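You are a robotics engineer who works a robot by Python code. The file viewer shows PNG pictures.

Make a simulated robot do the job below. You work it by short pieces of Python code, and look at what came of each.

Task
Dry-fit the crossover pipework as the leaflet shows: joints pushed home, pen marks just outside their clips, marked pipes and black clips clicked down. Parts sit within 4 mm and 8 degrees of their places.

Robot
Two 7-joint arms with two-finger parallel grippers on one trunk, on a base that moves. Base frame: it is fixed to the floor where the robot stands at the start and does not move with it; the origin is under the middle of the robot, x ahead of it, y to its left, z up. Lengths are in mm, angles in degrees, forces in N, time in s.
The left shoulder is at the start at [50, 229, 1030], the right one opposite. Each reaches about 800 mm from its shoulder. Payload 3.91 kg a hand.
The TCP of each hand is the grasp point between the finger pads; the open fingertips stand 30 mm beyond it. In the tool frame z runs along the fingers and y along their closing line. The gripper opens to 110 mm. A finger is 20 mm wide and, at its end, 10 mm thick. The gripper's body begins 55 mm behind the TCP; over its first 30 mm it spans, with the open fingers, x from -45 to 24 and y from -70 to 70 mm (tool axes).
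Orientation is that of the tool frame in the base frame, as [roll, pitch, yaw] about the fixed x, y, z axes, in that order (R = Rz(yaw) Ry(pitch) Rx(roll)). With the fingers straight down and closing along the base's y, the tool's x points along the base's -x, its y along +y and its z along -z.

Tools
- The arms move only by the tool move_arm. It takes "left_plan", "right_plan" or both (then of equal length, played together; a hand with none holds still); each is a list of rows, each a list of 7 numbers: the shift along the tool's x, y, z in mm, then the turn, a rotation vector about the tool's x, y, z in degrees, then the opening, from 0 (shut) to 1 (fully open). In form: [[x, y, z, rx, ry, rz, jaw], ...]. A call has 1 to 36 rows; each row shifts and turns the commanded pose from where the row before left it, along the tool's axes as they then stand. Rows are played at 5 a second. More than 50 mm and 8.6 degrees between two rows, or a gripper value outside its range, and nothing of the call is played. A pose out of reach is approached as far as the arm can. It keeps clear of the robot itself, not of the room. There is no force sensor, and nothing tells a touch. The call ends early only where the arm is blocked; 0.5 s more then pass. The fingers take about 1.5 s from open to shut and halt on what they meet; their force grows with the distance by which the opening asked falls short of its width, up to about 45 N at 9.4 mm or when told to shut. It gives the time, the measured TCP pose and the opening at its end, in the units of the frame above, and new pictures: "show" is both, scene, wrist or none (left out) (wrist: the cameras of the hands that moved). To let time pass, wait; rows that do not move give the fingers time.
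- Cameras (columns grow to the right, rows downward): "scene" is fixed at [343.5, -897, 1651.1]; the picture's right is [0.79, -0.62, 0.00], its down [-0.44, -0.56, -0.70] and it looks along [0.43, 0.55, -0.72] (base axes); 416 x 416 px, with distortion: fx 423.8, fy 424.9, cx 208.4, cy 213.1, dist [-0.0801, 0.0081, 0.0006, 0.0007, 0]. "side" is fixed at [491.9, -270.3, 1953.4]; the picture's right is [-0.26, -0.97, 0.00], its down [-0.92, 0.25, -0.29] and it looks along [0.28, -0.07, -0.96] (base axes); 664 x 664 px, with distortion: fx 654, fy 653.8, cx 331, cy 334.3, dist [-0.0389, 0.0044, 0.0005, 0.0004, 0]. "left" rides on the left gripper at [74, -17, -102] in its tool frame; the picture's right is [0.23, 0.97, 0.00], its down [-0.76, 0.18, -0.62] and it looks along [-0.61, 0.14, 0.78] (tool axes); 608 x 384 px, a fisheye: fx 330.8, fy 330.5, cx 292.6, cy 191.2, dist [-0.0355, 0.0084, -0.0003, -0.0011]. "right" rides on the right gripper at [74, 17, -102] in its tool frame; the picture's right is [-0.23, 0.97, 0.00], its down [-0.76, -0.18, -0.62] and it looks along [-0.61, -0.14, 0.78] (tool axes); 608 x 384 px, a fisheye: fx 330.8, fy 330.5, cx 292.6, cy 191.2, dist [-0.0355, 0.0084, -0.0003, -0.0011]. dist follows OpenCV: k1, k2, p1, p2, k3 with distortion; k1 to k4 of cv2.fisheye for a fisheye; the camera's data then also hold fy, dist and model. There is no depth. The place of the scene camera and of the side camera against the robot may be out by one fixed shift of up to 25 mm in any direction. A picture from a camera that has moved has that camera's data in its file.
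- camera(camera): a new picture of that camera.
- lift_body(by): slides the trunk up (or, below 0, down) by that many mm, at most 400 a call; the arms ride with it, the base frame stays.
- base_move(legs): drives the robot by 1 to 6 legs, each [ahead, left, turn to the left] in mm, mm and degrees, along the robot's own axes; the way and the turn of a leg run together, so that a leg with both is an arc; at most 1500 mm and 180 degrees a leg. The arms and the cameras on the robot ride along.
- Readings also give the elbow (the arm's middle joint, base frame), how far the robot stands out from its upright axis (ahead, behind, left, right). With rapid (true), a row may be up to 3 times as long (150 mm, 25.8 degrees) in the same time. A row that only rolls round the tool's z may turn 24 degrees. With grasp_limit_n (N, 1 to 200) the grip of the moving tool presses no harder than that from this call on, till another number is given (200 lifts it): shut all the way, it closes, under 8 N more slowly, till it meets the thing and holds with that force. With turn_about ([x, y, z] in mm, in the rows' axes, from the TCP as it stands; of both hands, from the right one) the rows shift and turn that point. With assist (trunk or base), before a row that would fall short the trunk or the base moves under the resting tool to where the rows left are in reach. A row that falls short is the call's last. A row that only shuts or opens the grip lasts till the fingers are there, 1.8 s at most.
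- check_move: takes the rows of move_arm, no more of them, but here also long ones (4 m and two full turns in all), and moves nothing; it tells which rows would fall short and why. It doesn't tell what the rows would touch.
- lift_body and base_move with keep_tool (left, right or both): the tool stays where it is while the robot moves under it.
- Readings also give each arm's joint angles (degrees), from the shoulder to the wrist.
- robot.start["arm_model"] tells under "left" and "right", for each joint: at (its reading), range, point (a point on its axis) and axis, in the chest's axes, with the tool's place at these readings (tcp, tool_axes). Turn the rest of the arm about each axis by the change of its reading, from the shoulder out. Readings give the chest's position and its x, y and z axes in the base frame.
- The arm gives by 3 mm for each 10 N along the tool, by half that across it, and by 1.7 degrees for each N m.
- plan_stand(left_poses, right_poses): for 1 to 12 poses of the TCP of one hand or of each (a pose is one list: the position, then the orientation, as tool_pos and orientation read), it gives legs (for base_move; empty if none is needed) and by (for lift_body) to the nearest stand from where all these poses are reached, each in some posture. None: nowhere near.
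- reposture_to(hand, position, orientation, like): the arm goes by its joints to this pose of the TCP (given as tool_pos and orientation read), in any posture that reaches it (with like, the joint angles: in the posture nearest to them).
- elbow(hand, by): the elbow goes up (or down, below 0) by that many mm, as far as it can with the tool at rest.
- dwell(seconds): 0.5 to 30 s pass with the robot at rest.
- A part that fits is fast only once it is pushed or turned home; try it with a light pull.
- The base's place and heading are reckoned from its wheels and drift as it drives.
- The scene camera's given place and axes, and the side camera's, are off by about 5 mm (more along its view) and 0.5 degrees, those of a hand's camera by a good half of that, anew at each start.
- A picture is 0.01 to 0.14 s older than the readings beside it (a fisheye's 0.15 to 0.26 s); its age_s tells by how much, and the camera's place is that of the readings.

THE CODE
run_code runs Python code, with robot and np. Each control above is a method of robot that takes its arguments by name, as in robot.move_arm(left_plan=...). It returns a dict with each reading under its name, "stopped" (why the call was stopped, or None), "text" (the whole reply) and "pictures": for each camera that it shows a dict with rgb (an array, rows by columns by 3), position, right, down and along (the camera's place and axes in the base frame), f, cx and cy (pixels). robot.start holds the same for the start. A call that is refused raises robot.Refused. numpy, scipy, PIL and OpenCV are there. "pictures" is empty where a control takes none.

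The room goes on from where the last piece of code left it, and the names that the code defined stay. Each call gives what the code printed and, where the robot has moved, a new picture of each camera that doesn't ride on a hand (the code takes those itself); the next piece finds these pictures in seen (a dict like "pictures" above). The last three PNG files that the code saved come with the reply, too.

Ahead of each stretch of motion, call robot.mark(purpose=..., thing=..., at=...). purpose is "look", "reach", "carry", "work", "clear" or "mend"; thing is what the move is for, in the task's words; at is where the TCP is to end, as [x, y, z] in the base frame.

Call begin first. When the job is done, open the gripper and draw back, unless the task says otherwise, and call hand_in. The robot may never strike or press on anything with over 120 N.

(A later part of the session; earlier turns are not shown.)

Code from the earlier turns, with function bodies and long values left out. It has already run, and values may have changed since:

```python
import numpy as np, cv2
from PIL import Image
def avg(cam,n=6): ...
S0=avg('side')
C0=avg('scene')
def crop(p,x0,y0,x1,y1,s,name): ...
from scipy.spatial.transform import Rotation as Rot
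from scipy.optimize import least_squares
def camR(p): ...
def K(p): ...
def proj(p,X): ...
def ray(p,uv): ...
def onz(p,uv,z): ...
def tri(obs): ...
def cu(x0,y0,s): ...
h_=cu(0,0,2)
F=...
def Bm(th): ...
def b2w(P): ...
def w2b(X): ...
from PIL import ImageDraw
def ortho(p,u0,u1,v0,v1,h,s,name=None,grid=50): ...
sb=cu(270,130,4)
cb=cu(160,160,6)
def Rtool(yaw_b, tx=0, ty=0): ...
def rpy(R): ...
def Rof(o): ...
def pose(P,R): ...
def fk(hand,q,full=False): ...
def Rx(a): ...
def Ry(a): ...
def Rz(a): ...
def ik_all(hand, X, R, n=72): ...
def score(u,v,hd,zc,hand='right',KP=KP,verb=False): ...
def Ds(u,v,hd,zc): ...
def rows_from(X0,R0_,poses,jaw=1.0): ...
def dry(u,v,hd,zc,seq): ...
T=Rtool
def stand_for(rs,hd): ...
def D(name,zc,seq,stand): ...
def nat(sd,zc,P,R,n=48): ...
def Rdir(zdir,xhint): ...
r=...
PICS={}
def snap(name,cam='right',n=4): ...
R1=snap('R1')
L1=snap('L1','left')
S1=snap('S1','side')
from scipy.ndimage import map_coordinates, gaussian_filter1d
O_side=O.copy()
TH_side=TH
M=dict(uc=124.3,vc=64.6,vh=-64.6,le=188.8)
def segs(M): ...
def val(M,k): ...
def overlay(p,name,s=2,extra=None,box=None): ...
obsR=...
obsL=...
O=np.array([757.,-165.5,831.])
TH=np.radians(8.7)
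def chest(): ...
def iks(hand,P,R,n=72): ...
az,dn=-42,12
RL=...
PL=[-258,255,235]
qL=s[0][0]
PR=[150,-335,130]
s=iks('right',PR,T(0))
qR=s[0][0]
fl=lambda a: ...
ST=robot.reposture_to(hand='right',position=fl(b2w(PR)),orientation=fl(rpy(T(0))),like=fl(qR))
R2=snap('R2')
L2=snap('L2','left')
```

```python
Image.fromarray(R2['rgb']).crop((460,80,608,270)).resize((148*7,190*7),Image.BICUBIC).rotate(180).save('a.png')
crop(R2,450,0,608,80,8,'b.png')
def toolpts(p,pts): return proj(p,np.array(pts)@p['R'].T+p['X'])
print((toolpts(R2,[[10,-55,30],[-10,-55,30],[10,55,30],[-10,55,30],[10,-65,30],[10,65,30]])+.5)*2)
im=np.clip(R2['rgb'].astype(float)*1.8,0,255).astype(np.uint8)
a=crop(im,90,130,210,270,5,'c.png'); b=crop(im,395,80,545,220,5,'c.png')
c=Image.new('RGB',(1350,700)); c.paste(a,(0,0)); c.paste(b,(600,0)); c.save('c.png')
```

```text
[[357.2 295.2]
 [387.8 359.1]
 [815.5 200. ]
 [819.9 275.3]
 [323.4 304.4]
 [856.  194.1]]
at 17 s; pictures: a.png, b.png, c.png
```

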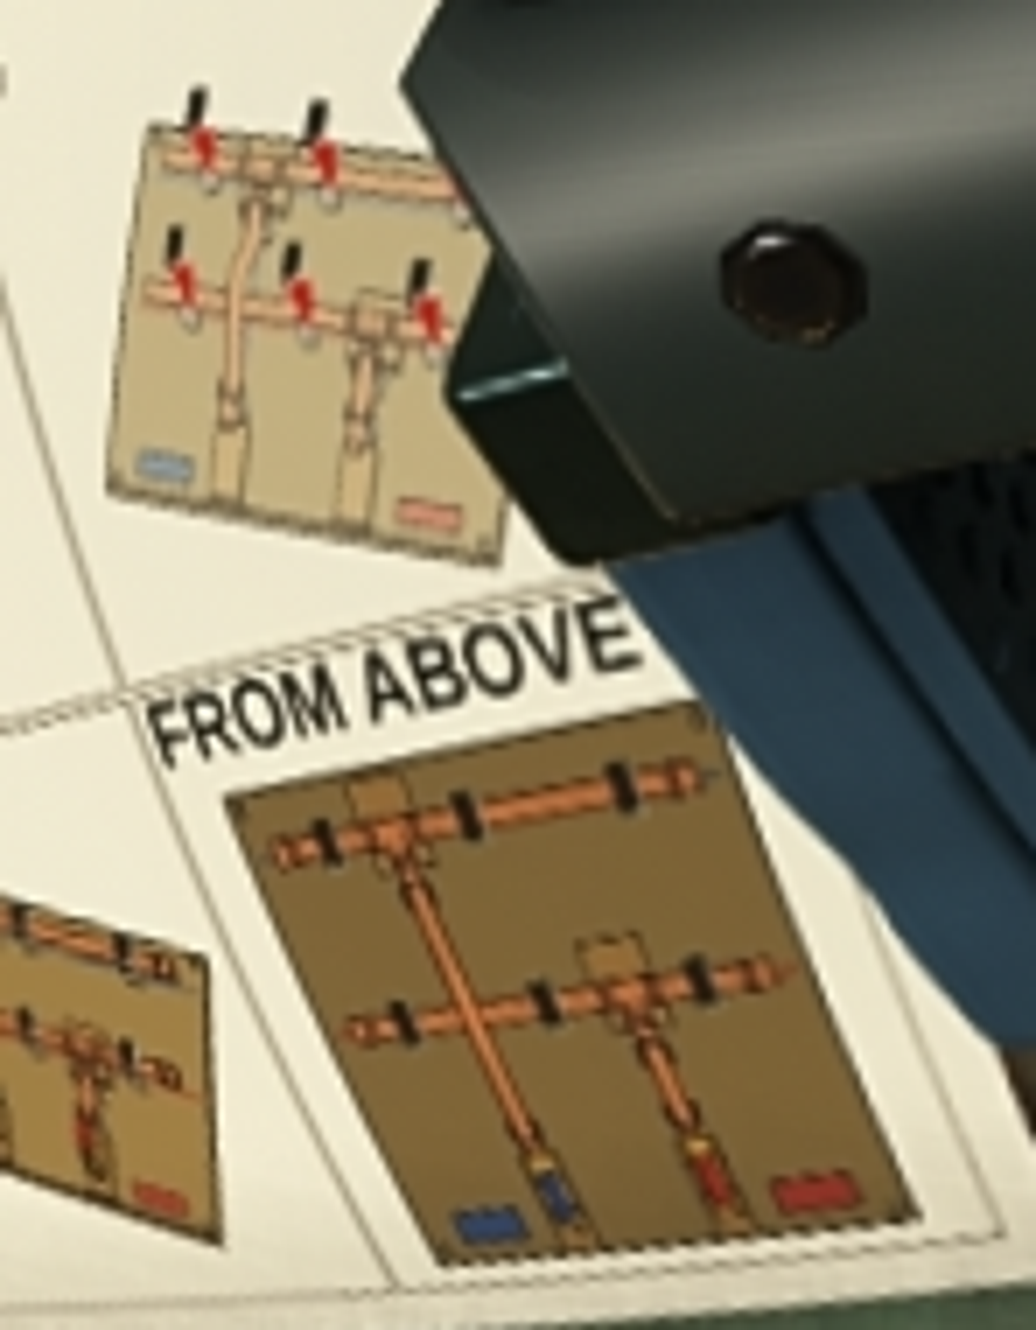

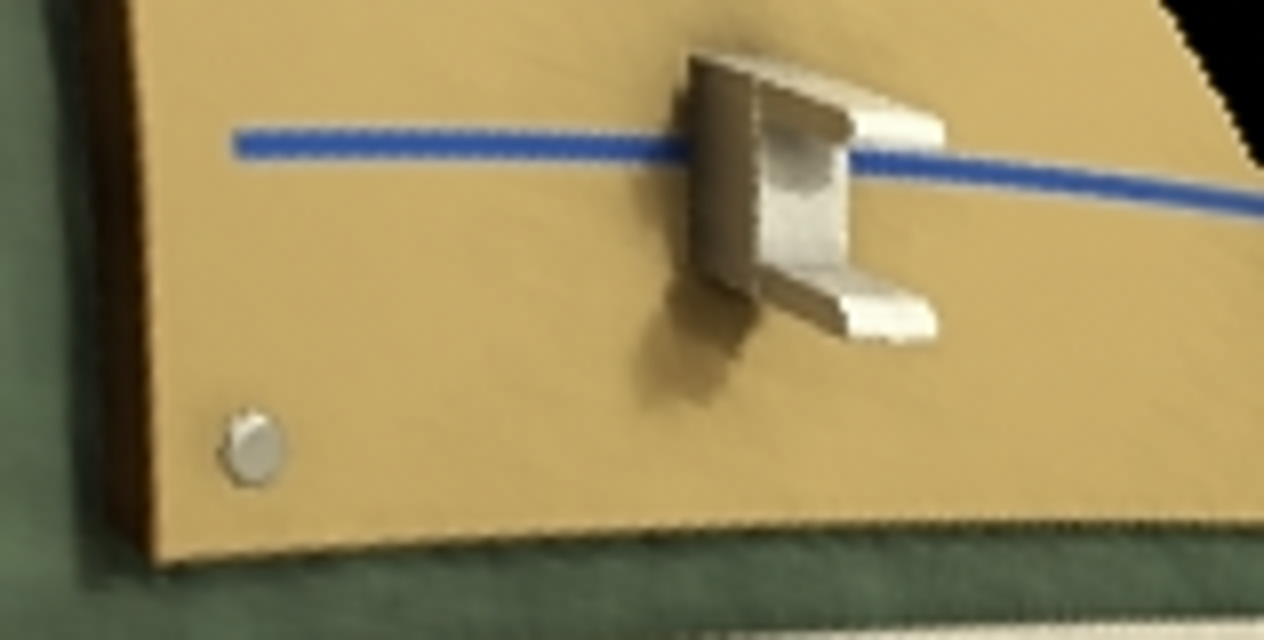

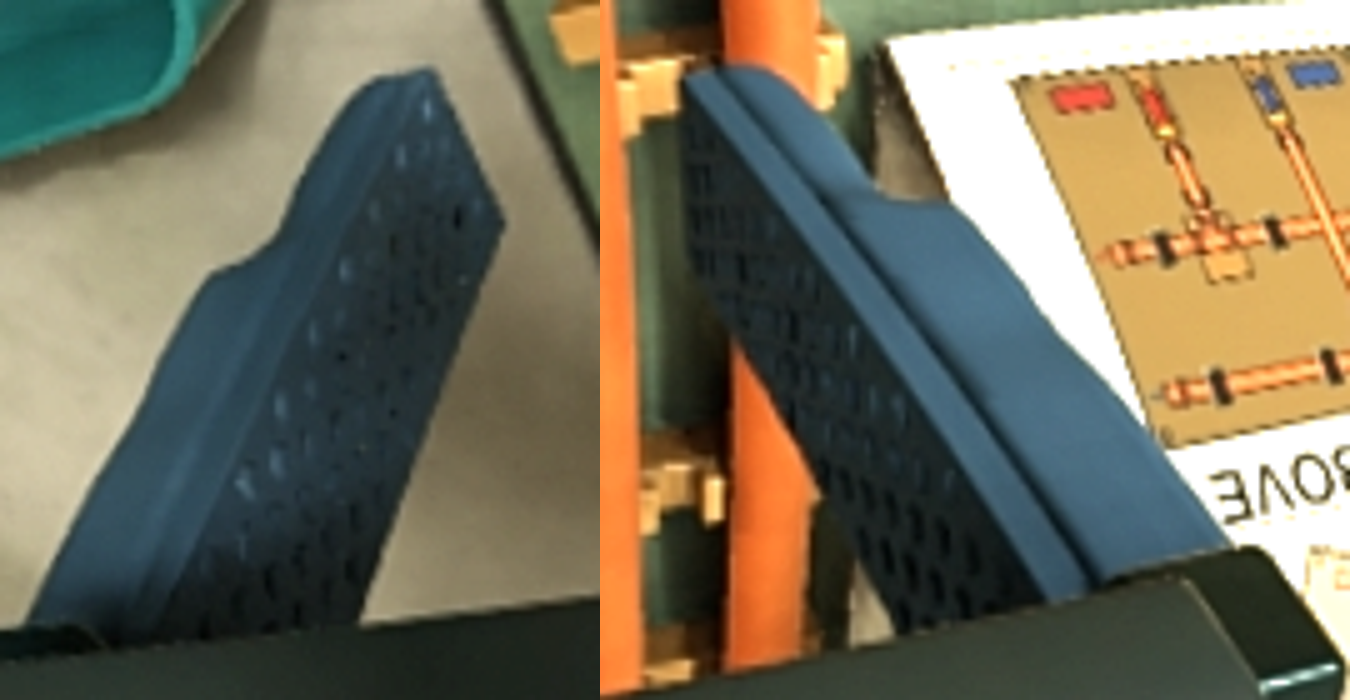

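```python
def chan(p,k):
    c=p.setdefault('_ch',{})
    if k not in c:
        I=p['rgb'].astype(float); R,G,B=I[...,0],I[...,1],I[...,2]
        c[k]={'R':R,'G':G,'B':B,'Y':(R+G+B)/3,'or':255*(R-G)/(R+G+20),'RG':R-G,'pur':255*(R-B)/(R+B+20),'wh':255*B/(R+20),'Rlog':60*np.log(R+10)}[k]
    return c[k]
def find(p,P,Tn,ch,mode,rng=3.,wid=None,thr=8,out=None,W=None):
    # P: points, Tn: tangents (world). mode 'ridge' (dark line) or 'edge' (channel falls toward 'out')
    uv=proj(p,P); t=proj(p,P+Tn*.3)-uv; t/=np.linalg.norm(t,axis=1)[:,None]+1e-9; n=np.c_[-t[:,1],t[:,0]]
    if out is not None:
        sg=np.sign(((proj(p,P+out*.3)-uv)*n).sum(1)); n*=sg[:,None]
    I=chan(p,ch); H,Wd=I.shape; s=np.arange(-rng-6,rng+6.01,.2); res=[]
    for i in range(len(P)):
        if not(4<uv[i,0]<Wd-5 and 3<uv[i,1]<H-4): continue
        if 'mask' in p and not p['mask'][int(round(uv[i,1])),int(round(uv[i,0]))]: continue
        pr=np.mean([map_coordinates(I,[uv[i,1]+s*n[i,1]+k*t[i,1],uv[i,0]+s*n[i,0]+k*t[i,0]],order=1,mode='nearest') for k in(-.7,0,.7)],0)
        if mode=='ridge':
            w=max(1.,.5*(wid or 3)*p['f']/np.linalg.norm(P[i]-p['position'])*.8); g=gaussian_filter1d(pr,w/.2,order=2,mode='nearest')*(w/.2)**2*2
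        else: g=-gaussian_filter1d(pr,.7/.2,order=1,mode='nearest')*5*2
        ok=np.abs(s)<=rng; j=np.argmax(np.where(ok,g,-1e9))
        if g[j]<thr or not(ok[j-1] and ok[j+1]): continue
        d=s[j]+.2*.5*(g[j-1]-g[j+1])/(g[j-1]-2*g[j]+g[j+1])
        res.append((i,uv[i]+d*n[i],n[i],g[j]))
    if not res: return np.zeros(0,int),np.zeros((0,2)),np.zeros((0,2))
    return np.array([a[0] for a in res]),np.array([a[1] for a in res]),np.array([a[2] for a in res])
def board_samples(M,step=5):
    P=[];Tn=[];C=[]
    for col,k,ax,a,b in segs(M):
        for x in np.arange(a,b+.1,step):
            P.append([val(M,k),x,0] if ax==0 else [x,val(M,k),0]); Tn.append([0,1,0] if ax==0 else [1,0,0]); C.append('R' if col=='b' else 'G')
    return np.array(P,float),np.array(Tn,float),np.array(C)
def cam_adj(p,x):
    # x: shift (camera axes, mm), turn (camera axes, degrees)
    q=dict(p); Rm=camR(p); q['position']=p['position']+np.array(x[:3])@Rm
    Rn=Rot.from_rotvec(np.radians(x[3:6])).as_matrix().T@Rm; q['right'],q['down'],q['along']=Rn; return q
# fixed cameras: bring them into the drifted frame by the board itself
def reg_free(p,pts,uvs,x0=None,sig=(20,1)):
    f=lambda x: np.r_[((proj(cam_adj(p,x),b2w(pts))-uvs)/.3).ravel(),x[:3]/sig[0],x[3:]/sig[1]]
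    s=least_squares(f,np.zeros(6)); return cam_adj(p,s.x),s
def move_frame(p,Oo,THo):
    q=dict(p); Rm=Bm(TH)@Bm(THo).T; q['position']=Rm@(p['position']-Oo)+O
    for k in('right','down','along'): q[k]=Rm@p[k]
    return q
BP={'sFL':[155.3,187.8,.5],'sFR':[155.3,-187.8,.5],'sNR':[-166,-187.8,.5],'sNL':[-166,187.8,.5],'bL':[124.3,188.8,0],'bR':[124.3,-188.8,0],'rL':[0,188.8,0],'rR':[0,-188.8,0],'X':[0,64.6,0],'cFL':[167.3,199.8,0],'cFR':[167.3,-199.8,0],'cNR':[-178,-199.8,0],'cNL':[-178,199.8,0]}
Sd,s=reg_free(move_frame(S0,O_side,TH_side),np.array([BP[k] for k in F]),np.array([F[k][0] for k in F]),sig=(8,.5)); print(s.x,np.abs(s.fun[:-6]).max()*.3)
Cd,s=reg_free(move_frame(C0,O_side,TH_side),np.array([BP[k] for k in F]),np.array([F[k][1] for k in F]),sig=(8,.5)); print(s.x,np.abs(s.fun[:-6]).max()*.3)
b8=cu(450,0,8)
for nm,P,uv in [('bR',BP['bR'],b8(236,144)),('sFR',BP['sFR'],b8(253,447)),('cFR',BP['cFR'],b8(157,562))]: print(nm,P,w2b(onz(R2,[uv],O[2])))
for nm,a,b,c,d in [('mk near',sb(425,541),cb(772,485),h_(578,107),h_(432,69)),('mk far',sb(372,431),cb(857,404),h_(615,256),h_(416,119))]:
    for ob in ([(Sd,a),(Cd,b)],[(R2,c),(R1,d)],[(R2,c),(Sd,a),(Cd,b)]):
        X,e=tri(ob); print(nm,w2b(X),e)
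```

```text
[-0.6 -0.6 -2.6 -0.   0.  -0.1] 0.4289794778877649
[ 2.4 -6.4 10.4 -0.3 -0.4 -0.4] 0.6544318728309123
bR [124.3, -188.8, 0] [[ 125.3 -183.6    0. ]]
sFR [155.3, -187.8, 0.5] [[ 157.2 -182.7    0. ]]
cFR [167.3, -199.8, 0] [[ 168.9 -194.5    0. ]]
mk near [ 130.4 -337.5    9.8] [array([ 0. , -0.1]), array([-0.,  0.])]
mk near [ 116.3 -329.4   67.4] [array([-0.9, -2.3]), array([-0.2,  0.6])]
mk near [ 131.9 -336.     7.9] [array([-4., -0.]), array([-1.2, -0. ]), array([-0.3, -0.1])]
mk far [ 189.9 -337.5   12.1] [array([ 0. , -0.2]), array([-0.2,  0.1])]
mk far [ 180.4 -332.8   34.4] [array([-1.8,  1.5]), array([ 0.7, -0.1])]
mk far [ 191.2 -335.9   10.7] [array([-4. , -0.1]), array([-1.1, -0.2]), array([-0.5, -0.2])]
at 17 s; pictures: none, as the robot has not moved
```

```python
tipuv=np.array([[176.8,143.8],[191,174.8],[411.6,95.6],[413,134.4]])-.5
def hmask(p):
    m=np.ones((384,608),np.uint8)
    cv2.fillPoly(m,[np.array([[0,384],[55,315],[75,250],[165,250],[400,205],[520,183],[552,205],[608,300],[608,384]])],0)
    cv2.fillPoly(m,[np.array([[585,0],[608,45],[608,0]])],0)
    q=cam_adj(p,HE); w=p['w']/2
    for sg in(-1,1):
        pts=np.array([[x,sg*y,z] for x in(-11.5,11.5) for y,z in[(w-1,31.5),(w+12,31.5),(w+19,5),(w+22,-50),(w-1,-50)]])
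        uv=proj(q,pts@p['R'].T+p['X']); cv2.fillPoly(m,[cv2.convexHull(uv.round().astype(np.int32))],0)
    return m.astype(bool)
HE=np.zeros(6)
OBS={}   # per picture: line observations and point observations
def get_lines(name,rng=3.,skip=None):
    p=PICS[name]; p['mask']=hmask(p); q=cam_adj(p,HE); q['_ch']=p.setdefault('_ch',{}); o=[]
    for col,k,ax,a,b in segs(M):
        xs=np.arange(a,b+.1,4.); P=np.array([[val(M,k),x,0] if ax==0 else [x,val(M,k),0] for x in xs]); Tn=np.tile([0,1.,0] if ax==0 else [1.,0,0],(len(xs),1))
        keep=np.array([not occl(q,x) for x in P])
        if not keep.any(): continue
        P,Tn,xs=P[keep],Tn[keep],xs[keep]
        i,uv,n=find(q,b2w(P),Tn@Bm(TH).T,'R' if col=='b' else 'G','ridge',rng,wid=3,thr=25)
        for a_,b_,c_ in zip(i,uv,n): o.append((k,ax,xs[a_],b_,c_))
    OBS.setdefault(name,{})['lines']=o; return len(o)
BOXES=[((u-13,u+13),(v-9,v+9),(0,29)) for u in(0,124.3) for v in(-123.5,0,123.5)]+[((u-9,u+9),(v-13,v+13),(0,29)) for u,v in[(-85,-64.6),(-42.5,-64.6),(-85,64.6),(82,64.6)]]+[((-24,37),(-90,-39),(0,9)),((100,162),(39,90),(0,9))]
def occl(q,P):
    c=w2b(q['position']); d=c-P
    for bx in BOXES:
        lo=np.array([b[0] for b in bx]); hi=np.array([b[1] for b in bx]); t0=(lo-P)/(d+1e-9); t1=(hi-P)/(d+1e-9)
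        if np.maximum(np.minimum(t0,t1).max(),0)<np.minimum(np.maximum(t0,t1).min(),1): return True
    return False
def BA(verbose=True,freeM=False):
    global O,TH,HE,M,TIP
    names=[n for n in OBS if not OBS[n].get('off')]; mk=['uc','vc','vh']
    def unpack(x): return x[:3],np.radians(x[3]),x[4:10],x[10:12],dict(zip(mk,x[12:15])),x[15],x[16:].reshape(-1,6)
    def f(x,detail=False):
        o,th,he,tp,m,sc,pp=unpack(x); B=Bm(th); r=[]; det={}
        for n,e in zip(names,pp):
            p=PICS[n]; q=cam_adj(p,he+e); ob=OBS[n]; rr=[]
            if ob.get('lines'):
                L=ob['lines']; P=np.array([[val(m,k),s,0] if ax==0 else [s,val(m,k),0] for k,ax,s,_,_ in L])
                d=((proj(q,P@B.T+o)-np.array([l[3] for l in L]))*np.array([l[4] for l in L])).sum(1); rr.append(d/.35); det[n]=(len(d),round(float(np.median(np.abs(d))),2))
            for P,uv,sg in ob.get('pts',[]):
                d=proj(q,(np.array(P)*[sc,sc,1])@B.T+o)[0]-uv; rr.append(d/sg); det[n,tuple(P)]=d.round(1).tolist()
            r+=rr; r.append(e/np.array([.35,.35,.35,.07,.07,.07]))
        p=PICS['R2']; q=cam_adj(p,he); w,z=tp
        d=proj(q,np.array([[10,-w,z],[-10,-w,z],[10,w,z],[-10,w,z]])@p['R'].T+p['X'])-tipuv; det['tips']=d.round(1).tolist()
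        r+=[d.ravel()/1.,[(w-55)/.7,(z-30)/.5],he/np.array([2.5,2.5,2.5,.35,.35,.35]),[(m['uc']-124.3*sc)/.3,(m['vc']-64.6*sc)/.3,(m['vh']+64.6*sc)/.3,(m['vc']+m['vh'])/.02,(sc-1)/.005]]
        return det if detail else np.concatenate(r)
    x0=np.r_[O,np.degrees(TH),HE,55,30,[M[k] for k in mk],1,np.zeros(6*len(names))]
    s=least_squares(f,x0,loss='soft_l1',f_scale=1.5,x_scale='jac'); o,th,he,tp,m,sc,pp=unpack(s.x)
    sd=np.sqrt(np.diag(np.linalg.pinv(s.jac.T@s.jac)))
    O,TH,HE=o.copy(),th,he.copy(); M.update(m)
    for n,e in zip(names,pp): PICS[n]['e']=e
    if verbose:
        with np.printoptions(precision=2):
            print('O',O,'th',round(np.degrees(TH),3),'sd',sd[:4]); print('HE',HE,'sd',sd[4:10],'tip',tp,'M',{k:round(v,2) for k,v in m.items()},'sc',round(sc,4))
            if verbose>1: print(f(s.x,True)); print(pp)
def cam(name):
    p=PICS[name]; q=cam_adj(p,HE+p.get('e',0)); q['_ch']=p.setdefault('_ch',{}); return q
O=np.array([754.6,-165.8,830.4])
print(get_lines('R1',3))
OBS['R1']['pts']=[(P,h_(*uv),.6) for P,uv in obsR]
OBS['R2']={'pts':[(BP['bR'],b8(236,144),.6),(BP['sFR'],b8(253,447),.6),(BP['cFR'],b8(157,562),.6),([130.4,-337.5,9.8],h_(578,107),2),([189.9,-337.5,11.5],h_(615,256),2)]}
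BA(2); print(get_lines('R2',3),get_lines('R1',2)); BA(2)
```

```text
130
O [ 759.4  -162.99  831.59] th 8.986 sd [1.77 1.9  2.5  0.24]
HE [-0.66  0.81  2.29 -0.32  0.19 -0.21] sd [0.59 0.62 1.73 0.14 0.19 0.2 ] tip [55.56 29.96] M {'uc': np.float64(124.1), 'vc': np.float64(64.53), 'vh': np.float64(-64.53)} sc 0.9983
{'R1': (130, 0.04), ('R1', (124.3, -188.8, 0)): [0.4, 0.6], ('R1', (0, -188.8, 0)): [0.2, 0.1], ('R1', (0, 188.8, 0)): [0.5, 0.3], ('R1', (155.3, -187.8, 0)): [-0.4, 0.3], ('R1', (-166, 187.8, 0)): [0.1, 0.5], ('R1', (0, 64.6, 0)): [-0.9, 0.3], ('R2', (124.3, -188.8, 0)): [0.0, 0.4], ('R2', (155.3, -187.8, 0.5)): [0.3, -0.3], ('R2', (167.3, -199.8, 0)): [-0.4, -0.0], ('R2', (130.4, -337.5, 9.8)): [-0.1, -0.3], ('R2', (189.9, -337.5, 11.5)): [-0.3, 0.1], 'tips': [[-0.4, -0.4], [0.8, 1.1], [-0.4, 0.0], [0.0, -0.5]]}
[[ 0.02  0.   -0.01 -0.01  0.01  0.  ]
 [-0.02  0.01  0.02 -0.   -0.01  0.  ]]
24 132
O [ 759.28 -163.09  831.87] th 8.96 sd [1.71 1.87 2.43 0.24]
HE [-0.67  0.85  2.32 -0.3   0.19 -0.21] sd [0.59 0.61 1.73 0.14 0.19 0.2 ] tip [55.55 29.96] M {'uc': np.float64(124.04), 'vc': np.float64(64.52), 'vh': np.float64(-64.52)} sc 0.9983
{'R1': (132, 0.03), ('R1', (124.3, -188.8, 0)): [0.4, 0.6], ('R1', (0, -188.8, 0)): [0.1, 0.1], ('R1', (0, 188.8, 0)): [0.5, 0.4], ('R1', (155.3, -187.8, 0)): [-0.5, 0.3], ('R1', (-166, 187.8, 0)): [0.1, 0.5], ('R1', (0, 64.6, 0)): [-0.9, 0.3], 'R2': (24, 0.03), ('R2', (124.3, -188.8, 0)): [0.1, 0.3], ('R2', (155.3, -187.8, 0.5)): [0.3, -0.4], ('R2', (167.3, -199.8, 0)): [-0.4, -0.1], ('R2', (130.4, -337.5, 9.8)): [-0.4, -0.5], ('R2', (189.9, -337.5, 11.5)): [-0.6, -0.0], 'tips': [[-0.4, -0.4], [0.8, 1.1], [-0.4, 0.0], [0.0, -0.5]]}
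[[ 0.03 -0.   -0.01 -0.01  0.    0.02]
 [-0.02  0.01  0.02 -0.    0.   -0.01]]
at 17 s; pictures: none, as the robot has not moved
```

```python
from scipy.spatial.transform import Slerp
def cyl_pts(c,A,B,r,ts):
    a=(B-A)/np.linalg.norm(B-A); C=A+np.outer(ts,B-A); d=c-C; d-=np.outer(d@a,a); L=np.linalg.norm(d,axis=1)[:,None]; d/=L; s=np.cross(a,d); k=r/L
    n1=k*d+np.sqrt(1-k*k)*s; n2=k*d-np.sqrt(1-k*k)*s
    return np.r_[C+r*n1,C+r*n2],np.r_[n1,n2],np.tile(a,(2*len(ts),1))
def fit_pipe(views,A,B,r=7.5,ax=0,ts=None,rng=3.,fixr=.3,zsig=30,ch='or',thr=12,verb=True):
    # pipe roughly along board axis ax; A,B board points on its axis. views: (cam, sigma px)
    A=np.array(A,float);B=np.array(B,float); ts=np.linspace(0,1,24) if ts is None else ts; o=1-ax; x=np.array([0,0,0,0,r],float)
    def mk(x):
        a=A.copy();b=B.copy(); a[o]+=x[0]; b[o]+=x[1]; a[2]+=x[2]; b[2]+=x[3]; return a,b
    for it in range(3):
        a,b=mk(x); ob=[]
        for q,sg in views:
            P,N,Tn=cyl_pts(q['position'],b2w(a),b2w(b),x[4],ts); ob.append(find(q,P,Tn,ch,'edge',rng if it==0 else min(rng,2),thr=thr,out=N))
        def f(x):
            a,b=mk(x); rr=[]
            for (q,sg),(i,uv,n) in zip(views,ob):
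                if len(i): P,_,_=cyl_pts(q['position'],b2w(a),b2w(b),x[4],ts); rr.append(((proj(q,P[i])-uv)*n).sum(1)/sg)
            return np.r_[np.concatenate(rr),(x[4]-r)/fixr,x[2]/zsig,x[3]/zsig,(x[2]-x[3])/min(zsig,.3)]
        s=least_squares(f,x,loss='soft_l1'); x=s.x
    a,b=mk(x)
    if verb:
        with np.printoptions(precision=2): print(a,b,'r',round(x[4],2),'n',[len(o_[0]) for o_ in ob],'med',round(float(np.median(np.abs(s.fun))),2))
    return a,b
def refix():
    global Sd,Cd
    Sd,s=reg_free(move_frame(S0,O_side,TH_side),np.array([BP[k] for k in F]),np.array([F[k][0] for k in F]),sig=(8,.5))
    Cd,s=reg_free(move_frame(C0,O_side,TH_side),np.array([BP[k] for k in F]),np.array([F[k][1] for k in F]),sig=(8,.5))
refix()
for nm,A,B in [('marked',[115,-337.5,10],[210,-337.5,10]),('short1',[118,-305.5,10],[205,-305.5,10]),('long2',[118,-271.5,10],[330,-271.5,10]),('long1',[118,-238.5,10],[330,-238.5,10]),('short2',[250,-305.5,10],[335,-305.5,10])]:
    print(nm); fit_pipe([(cam('R2'),.3),(Sd,.3),(Cd,.3)],A,B); fit_pipe([(Sd,.3),(Cd,.3)],A,B)
def path_rows(X0,R0_,j0,wps,vmax=42.,wmax=8.0,acc=.45):
    # wps: dicts P (world), R, j, v (speed limit on the way to it, mm a row), b (blend radius at it)
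    pts=[np.array(X0,float)]+[np.array(w['X'],float) for w in wps]; Rs=[R0_]+[w['R'] for w in wps]; js=[j0]+[w['j'] for w in wps]
    n=len(wps); L=[max(np.linalg.norm(pts[i+1]-pts[i]),1e-6) for i in range(n)]
    rv=[Rot.from_matrix(Rs[i].T@Rs[i+1]).as_rotvec() for i in range(n)]
    def at(i,t): return pts[i]+t*(pts[i+1]-pts[i]), Rs[i]@Rot.from_rotvec(rv[i]*t).as_matrix(), js[i]+t*(js[i+1]-js[i]), wps[i].get('v',vmax)
    tb=[0]+[min(wps[i].get('b',0),.5*L[i],.5*L[i+1]) for i in range(n-1)]+[0]; Dn=[]
    for i in range(n):
        t0,t1=tb[i]/L[i],1-tb[i+1]/L[i]
        Dn+=[at(i,t) for t in np.linspace(t0,t1,60,endpoint=(i==n-1))]
        if i<n-1 and tb[i+1]>0:
            for s in np.linspace(0,1,40,endpoint=False):
                a=at(i,t1+s*(1-t1)); b=at(i+1,s*tb[i+1]/L[i+1])
                Dn.append((a[0]*(1-s)+b[0]*s, a[1]@Rot.from_rotvec(Rot.from_matrix(a[1].T@b[1]).as_rotvec()*s).as_matrix(), a[2]*(1-s)+b[2]*s, a[3]*(1-s)+b[3]*s))
    dl=np.array([np.linalg.norm(Dn[k+1][0]-Dn[k][0]) for k in range(len(Dn)-1)]); da=np.array([np.degrees(Rot.from_matrix(Dn[k][1].T@Dn[k+1][1]).magnitude()) for k in range(len(Dn)-1)])
    ds=np.maximum(np.maximum(dl/vmax,da/wmax),1e-7); vl=np.minimum(1,np.array([d[3] for d in Dn[1:]])*ds/np.maximum(dl,1e-9))
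    v=np.r_[0,np.minimum(vl[1:],vl[:-1]),0]
    for k in range(len(ds)): v[k+1]=min(v[k+1],np.sqrt(v[k]**2+2*acc*ds[k]))
    for k in range(len(ds)-1,-1,-1): v[k]=min(v[k],np.sqrt(v[k+1]**2+2*acc*ds[k]))
    t=np.r_[0,np.cumsum(2*ds/np.maximum(v[1:]+v[:-1],1e-6))]; N=max(1,int(np.ceil(t[-1]))); out=[]
    for tt in np.linspace(0,t[-1],N+1)[1:]:
        k=min(np.searchsorted(t,tt,'right')-1,len(ds)-1); s=min(1,(tt-t[k])/(t[k+1]-t[k])); a,b=Dn[k],Dn[k+1]
        out.append((a[0]*(1-s)+b[0]*s,a[1]@Rot.from_rotvec(Rot.from_matrix(a[1].T@b[1]).as_rotvec()*s).as_matrix(),float(np.clip(a[2]*(1-s)+b[2]*s,0,1))))
    return out
CMD=dict(X=np.array([956.0,-473.6,961.3]),R=Rof(ST['right_orientation']),j=1.0)
_O,_TH=O.copy(),TH; O,TH=np.array([757.,-165.5,831.]),np.radians(8.7); CMD['X']=b2w(PR); CMD['R']=T(0); O,TH=_O,_TH
print(CMD['X'],ST['right_tool_pos'])
def wp(P,R=None,w=None,**k): return dict(X=b2w(P),R=R,j=None if w is None else w/110.,**k)
def prep(wps):
    R,j=CMD['R'],CMD['j']
    for w in wps:
        if w['R'] is None: w['R']=R
        if w['j'] is None: w['j']=j
        R,j=w['R'],w['j']
    return path_rows(CMD['X'],CMD['R'],CMD['j'],wps)
def meas(): return w2b(ST['right_tool_pos'])
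def report():
    e=(np.array(ST['right_tool_pos'])-CMD['X'])@Bm(TH); a=np.degrees(Rot.from_matrix(Rof(ST['right_orientation'])@CMD['R'].T).as_rotvec())@Bm(TH)
    print('t',ST['t'],'tcp',meas(),'err',e,'rot',a.round(2).tolist(),'w',ST['right_grip_width'],'q',np.round(ST['right_joint angles']).astype(int),'chest',ST['chest position'][2],('STOP '+str(ST['stopped'])) if ST['stopped'] else '')
def go(*wps,check=True,extra=0,**kw):
    global ST
    ps=prep(list(wps)); ps+=[ps[-1]]*extra; rows=rows_from(CMD['X'],CMD['R'],ps)
    assert len(rows)<=36,len(rows)
    if check:
        c=robot.check_move(right_plan=rows)
        if 'every row is in reach' not in c['text']: print('CHECK',c['text']); raise RuntimeError('reach')
    ST=robot.move_arm(right_plan=rows,**kw); CMD.update(X=ps[-1][0],R=ps[-1][1],j=ps[-1][2]); report()
    if ST['stopped']: print(ST['text']); raise RuntimeError('stopped')
def grip(w,**kw):
    global ST
    ST=robot.move_arm(right_plan=[[0,0,0,0,0,0,w/110.]],**kw); CMD['j']=w/110.; report()
def mark(purpose,thing,P): robot.mark(purpose=purpose,thing=thing,at=fl(b2w(P)))
report()
```

```text
marked
[ 115.   -337.23   11.01] [ 210.   -337.45   10.9 ] r 7.99 n [48, 48, 34] med 1.08
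[ 115.   -338.83    7.95] [ 210.   -338.56    8.06] r 9.07 n [48, 48] med 1.17
short1
[ 118.   -306.09    8.92] [ 205.   -306.32    8.94] r 8.27 n [48, 48, 41] med 1.8
[ 118.   -307.35    7.84] [ 205.   -306.76    7.97] r 9.38 n [48, 48] med 1.64
long2
[ 118.   -272.15    8.39] [ 330.   -272.67    8.44] r 8.55 n [38, 48, 43] med 1.72
[ 118.   -272.7     7.18] [ 330.   -272.95    7.25] r 9.41 n [48, 45] med 1.53
long1
[ 118.   -240.61    6.95] [ 330.   -238.55    8.  ] r 9.38 n [13, 48, 47] med 1.5
[ 118.   -240.3     7.93] [ 330.   -238.6     8.15] r 9.73 n [48, 48] med 1.58
short2
[ 250.   -306.19    9.1 ] [ 335.   -306.95    9.07] r 8.49 n [21, 48, 42] med 1.27
[ 250.   -307.27    7.46] [ 335.   -306.81    7.57] r 9.01 n [48, 45] med 1.57
[ 955.9 -474.   961. ] [956.0, -473.6, 961.3]
t 16.6 tcp [ 146.  -337.4  129.4] err [0.1 0.3 0.3] rot [0.1, -0.1, 0.2] w 110.0 q [ 10  93 -36  95  91 -64  38] chest 1272.4
at 17 s; pictures: none, as the robot has not moved
```

```python
go(wp([160,-337.5,66],T(0),24,v=16))
R3=snap('R3'); crop(R3,100,0,500,260,3,'a.png')
```

```text
t 18.0 tcp [ 160.1 -336.5   65.6] err [ 0.1  1.  -0.4] rot [0.2, 0.2, -0.06] w 23.7 q [ 15  82 -42  85  84 -64  35] chest 1275.5
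at 18 s; pictures: scene, side, a.png
```

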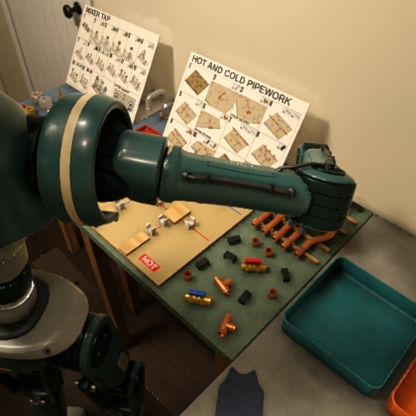

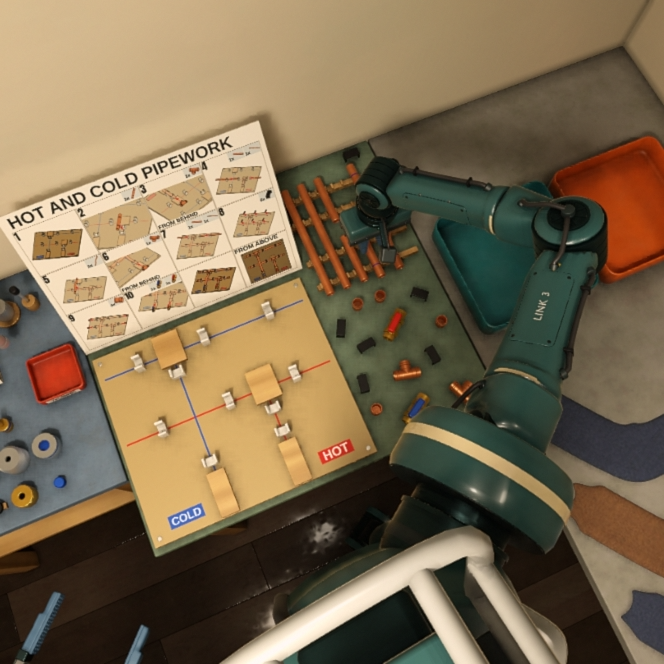

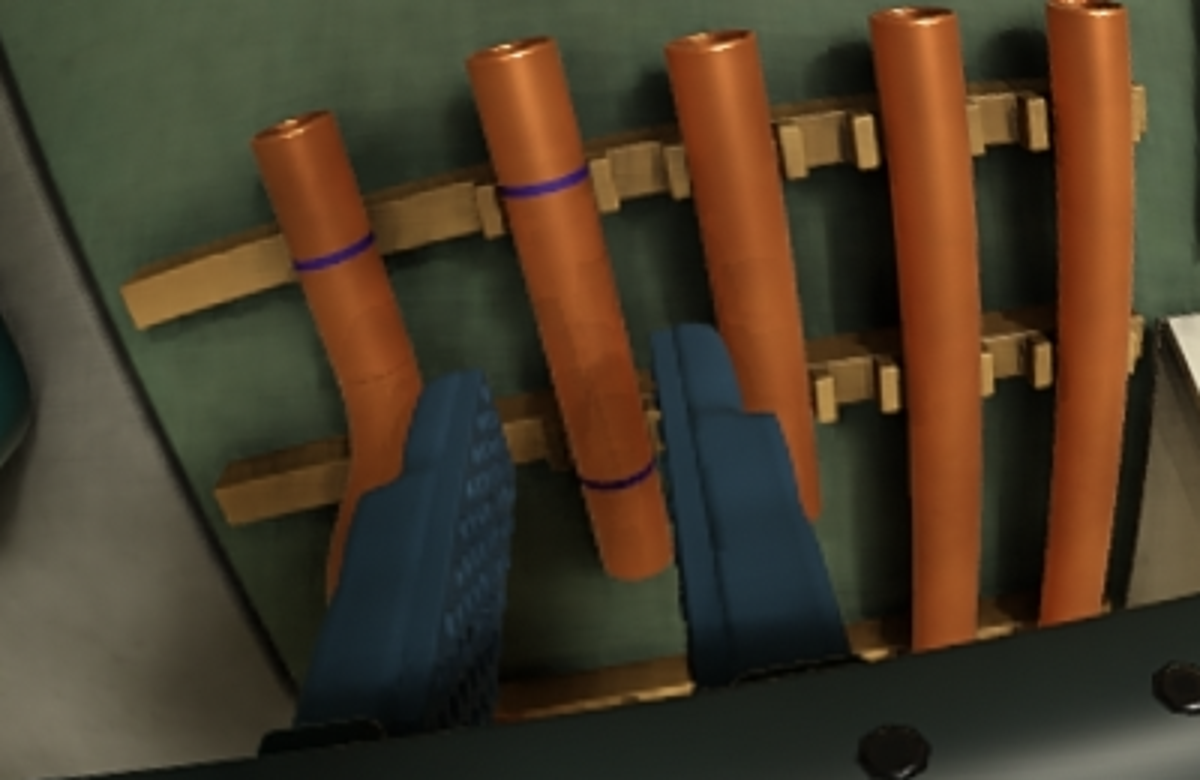

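```python
R3['mask']=hmask(R3)
def fit_ring(views,C,axis,r=7.5,ch='R',rng=4,mode='ridge',out=None,arc=65,thr=10):
    # slide a ring at board point C along axis; returns the shift
    C=np.array(C,float); axis=np.array(axis,float); res=[]
    for q in views:
        c=w2b(q['position']); d=c-C; d-=axis*(d@axis); d/=np.linalg.norm(d); e=np.cross(axis,d); an=np.radians(np.linspace(-arc,arc,15))
        ring=r*(np.outer(np.cos(an),d)+np.outer(np.sin(an),e)); Tn=(np.outer(-np.sin(an),d)+np.outer(np.cos(an),e))@Bm(TH).T
        i,uv,n=find(q,b2w(C+ring),Tn,ch,mode,rng,wid=1.5,thr=thr,out=None if out is None else np.tile(Bm(TH)@axis*out,(15,1)))
        if len(i)<3: res.append(np.nan); continue
        s=least_squares(lambda x:((proj(q,b2w(C+axis*x[0]+ring[i]))-uv)*n).sum(1)/.3,[0.],loss='soft_l1'); res.append(s.x[0])
    return np.array(res)
for ch in('RG','R'):
  for vs in (['R2'],['R3'],['R2','R3']):
    a,b=fit_pipe([(cam(n),.3) for n in vs],[112,-337.5,10],[205,-337.5,10],ch=ch,fixr=.02 if len(vs)==1 else 1)
for z in (8,10,12):
  print(z,[ (u+fit_ring([cam('R2'),cam('R3'),Sd,Cd],[u,-337.5,z],[1,0,0])).round(2).tolist() for u in(131,190.5)])
```

```text
[ 112.   -337.76   -0.88] [ 205.   -337.9    -0.89] r 7.5 n [48] med 0.44
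[ 112.   -336.87    2.13] [ 205.   -336.97    2.19] r 7.5 n [44] med 0.23
[ 112.   -339.16  -22.42] [ 205.   -339.2   -22.42] r 8.41 n [45, 31] med 0.97
[ 112.   -337.84   -0.66] [ 205.   -338.01   -0.64] r 7.5 n [47] med 0.79
[ 112.   -336.72    3.5 ] [ 205.   -336.94    3.54] r 7.5 n [42] med 0.44
[ 112.   -338.67  -16.95] [ 205.   -339.01  -16.88] r 8.31 n [44, 47] med 0.9
8 [[130.1, 131.36, 130.09, 130.16], [188.55, 189.18, 189.23, 189.15]]
10 [[129.57, 130.8, 129.41, 128.83], [187.45, 188.24, 188.43, 187.63]]
12 [[129.04, 130.24, 128.73, 127.4], [nan, 189.93, 187.62, 186.18]]
at 18 s; pictures: none, as the robot has not moved
```

```python
go(wp([160,-337.5,29],v=12))
R4=snap('R4')
grip(0)
R5=snap('R5'); a=crop(R4,180,0,420,260,3,'a.png'); b=crop(R5,180,0,420,260,3,'a.png')
def side_by(ims,name):
    c=Image.new('RGB',(sum(i.width for i in ims),max(i.height for i in ims))); x=0
    for i in ims: c.paste(i,(x,0)); x+=i.width
    c.save(name)
side_by([a,b],'a.png')
```

```text
t 19.3 tcp [ 158.4 -337.9   28.9] err [-1.6 -0.4 -0.1] rot [0.1, 0.2, -0.06] w 23.7 q [ 15  77 -43  80  81 -61  34] chest 1275.5 
t 19.8 tcp [ 158.4 -337.9   28.9] err [-1.6 -0.4 -0.1] rot [0.2, 0.2, -0.06] w 13.6 q [ 15  77 -43  80  81 -61  34] chest 1275.5
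at 20 s; pictures: scene, side, a.png
```

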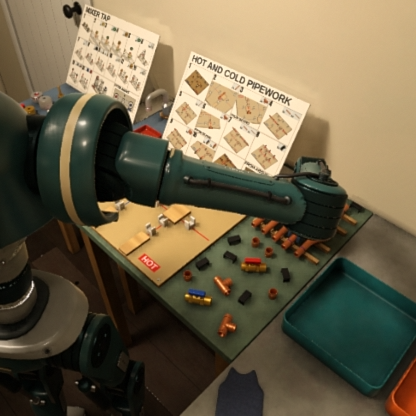

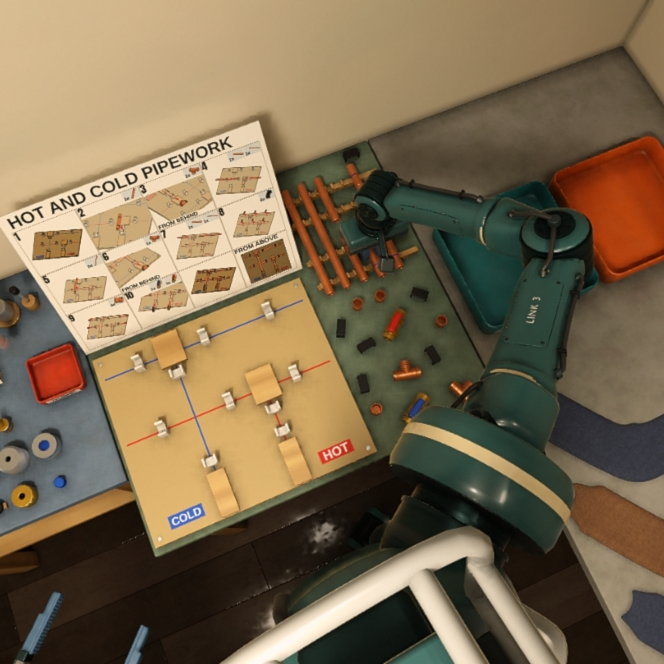

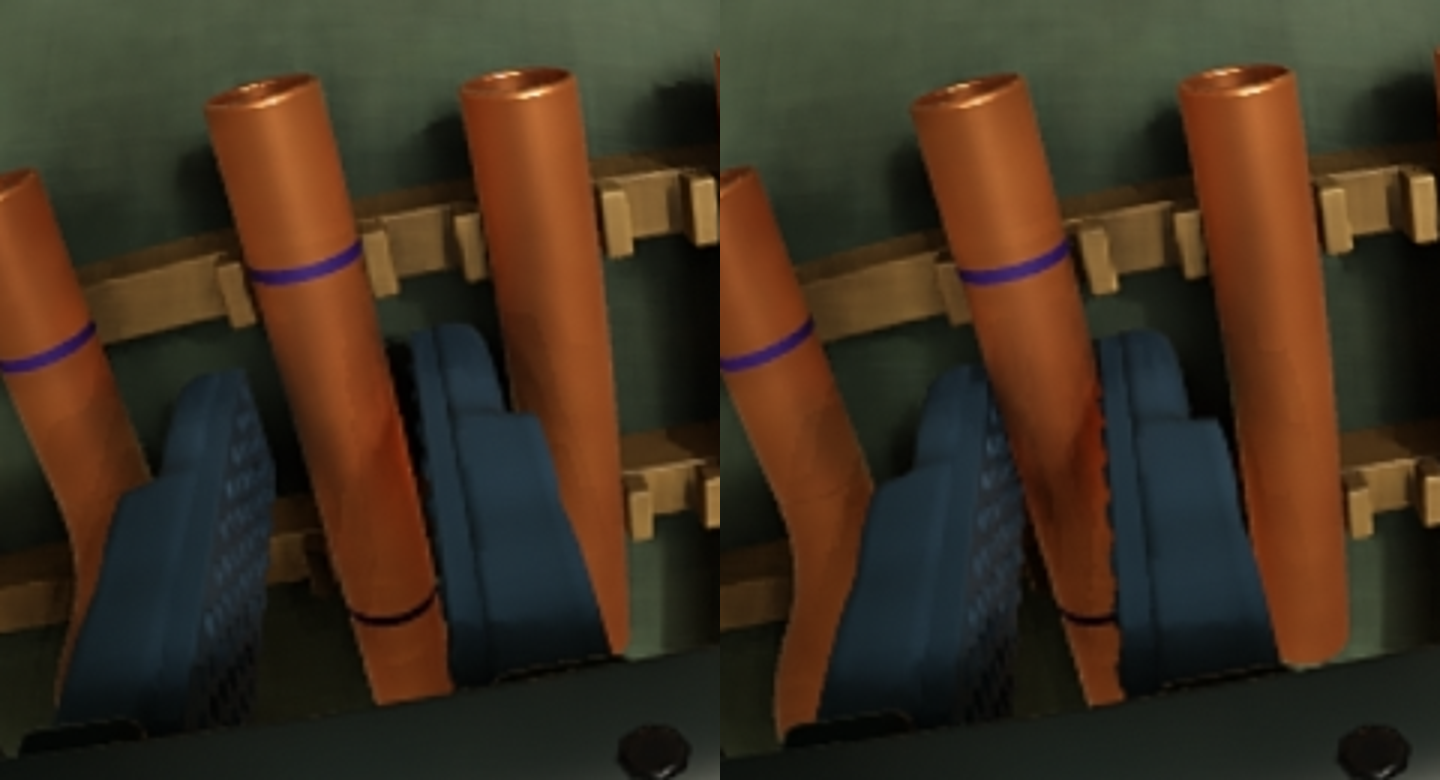

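```python
mark('carry','marked straight pipe',[-64,-64.6,38])
go(wp([160,-337.5,100],b=45,v=25),wp([-64,-64.6,115]))
R6=snap('R6'); crop(R6,0,0,608,260,2.4,'a.png')
print(get_lines('R6',5)); BA(1); print(get_lines('R6',2)); BA(2)
```

```text
t 22.8 tcp [-63.6 -65.8 113.3] err [ 0.4 -1.2 -1.7] rot [0.2, 0.1, -0.06] w 13.6 q [  29   49  -51  128   54 -100   97] chest 1274.9 
77
O [ 760.67 -159.92  829.78] th 8.695 sd [1.2  0.86 1.95 0.14]
HE [-0.58  0.45  2.86 -0.41  0.12  0.01] sd [0.48 0.57 1.67 0.11 0.13 0.11] tip [55.35 29.94] M {'uc': np.float64(124.5), 'vc': np.float64(64.85), 'vh': np.float64(-64.84)} sc 1.0028
80
O [ 760.97 -159.57  829.28] th 8.655 sd [1.09 0.61 1.77 0.12]
HE [-0.53  0.42  2.92 -0.42  0.1   0.05] sd [0.47 0.57 1.67 0.11 0.13 0.1 ] tip [55.33 29.94] M {'uc': np.float64(124.56), 'vc': np.float64(64.79), 'vh': np.float64(-64.79)} sc 1.0031
{'R1': (132, 0.03), ('R1', (124.3, -188.8, 0)): [0.3, 0.7], ('R1', (0, -188.8, 0)): [0.1, 0.0], ('R1', (0, 188.8, 0)): [0.4, 0.3], ('R1', (155.3, -187.8, 0)): [-0.6, 0.3], ('R1', (-166, 187.8, 0)): [0.2, 0.5], ('R1', (0, 64.6, 0)): [-0.9, 0.4], 'R2': (24, 0.01), ('R2', (124.3, -188.8, 0)): [0.1, 0.4], ('R2', (155.3, -187.8, 0.5)): [0.3, -0.5], ('R2', (167.3, -199.8, 0)): [-0.3, -0.3], ('R2', (130.4, -337.5, 9.8)): [0.7, -0.7], ('R2', (189.9, -337.5, 11.5)): [0.2, -0.5], 'R6': (80, 0.04), 'tips': [[-0.4, 0.1], [1.1, 1.7], [-0.5, -0.6], [0.1, -0.9]]}
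[[ 0.11  0.05 -0.04 -0.02  0.04  0.07]
 [ 0.11 -0.    0.01  0.    0.01  0.01]
 [-0.22  0.    0.07  0.   -0.06 -0.04]]
at 23 s; pictures: scene, side, a.png
```

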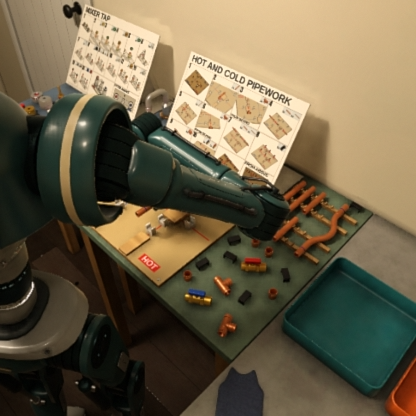

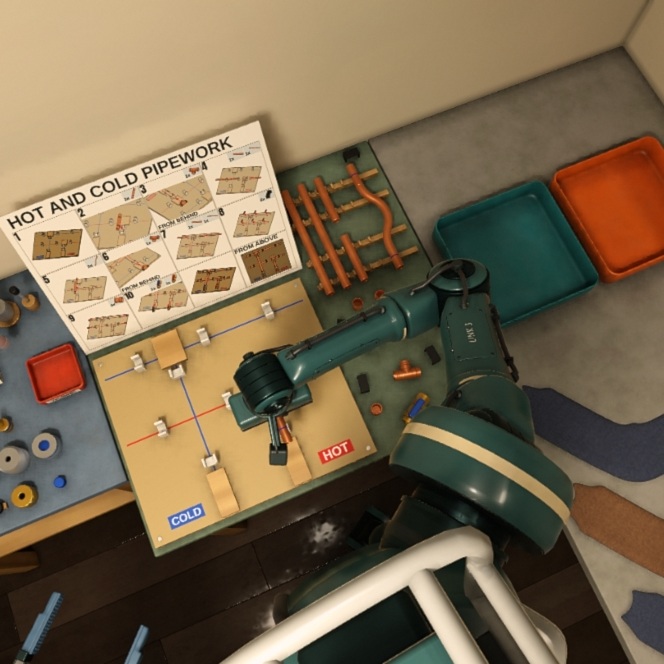

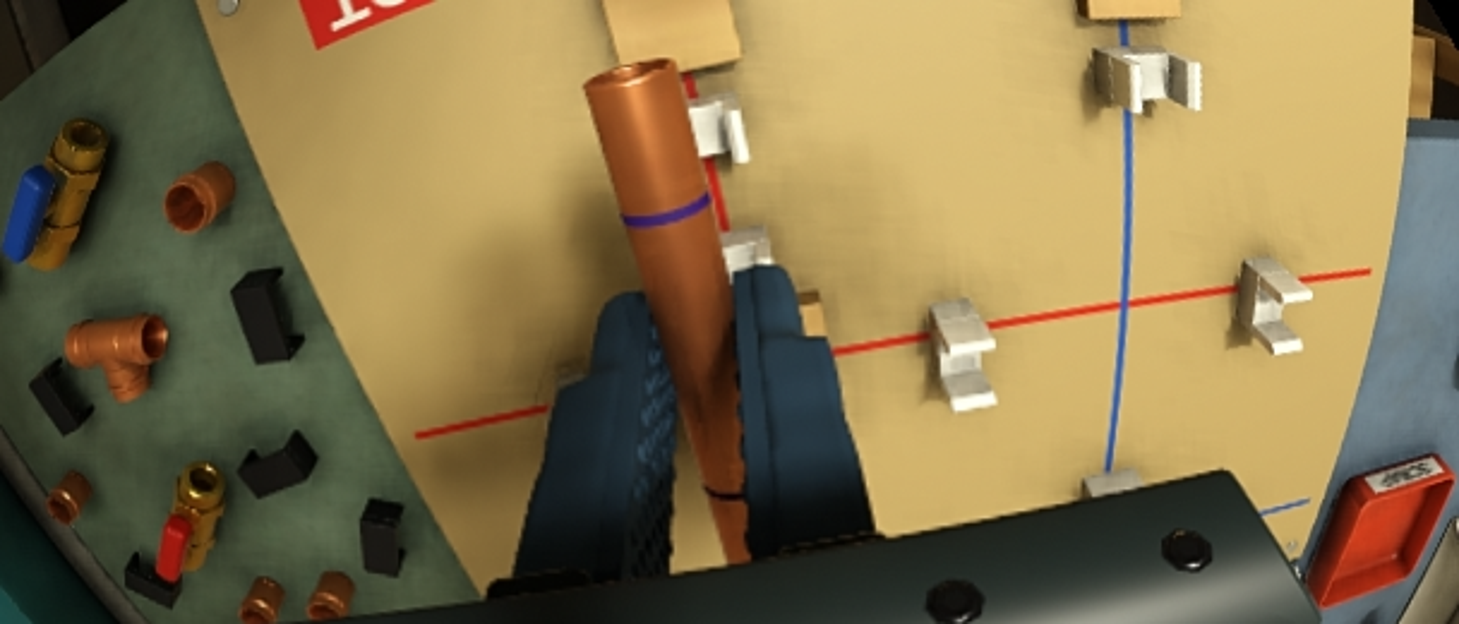

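```python
crop(R6,440,0,520,55,14,'a.png'); crop(R6,375,95,560,180,8,'b.png'); crop(R6,0,0,200,260,5,'c.png')
```

```text
at 23 s; pictures: a.png, b.png, c.png
```

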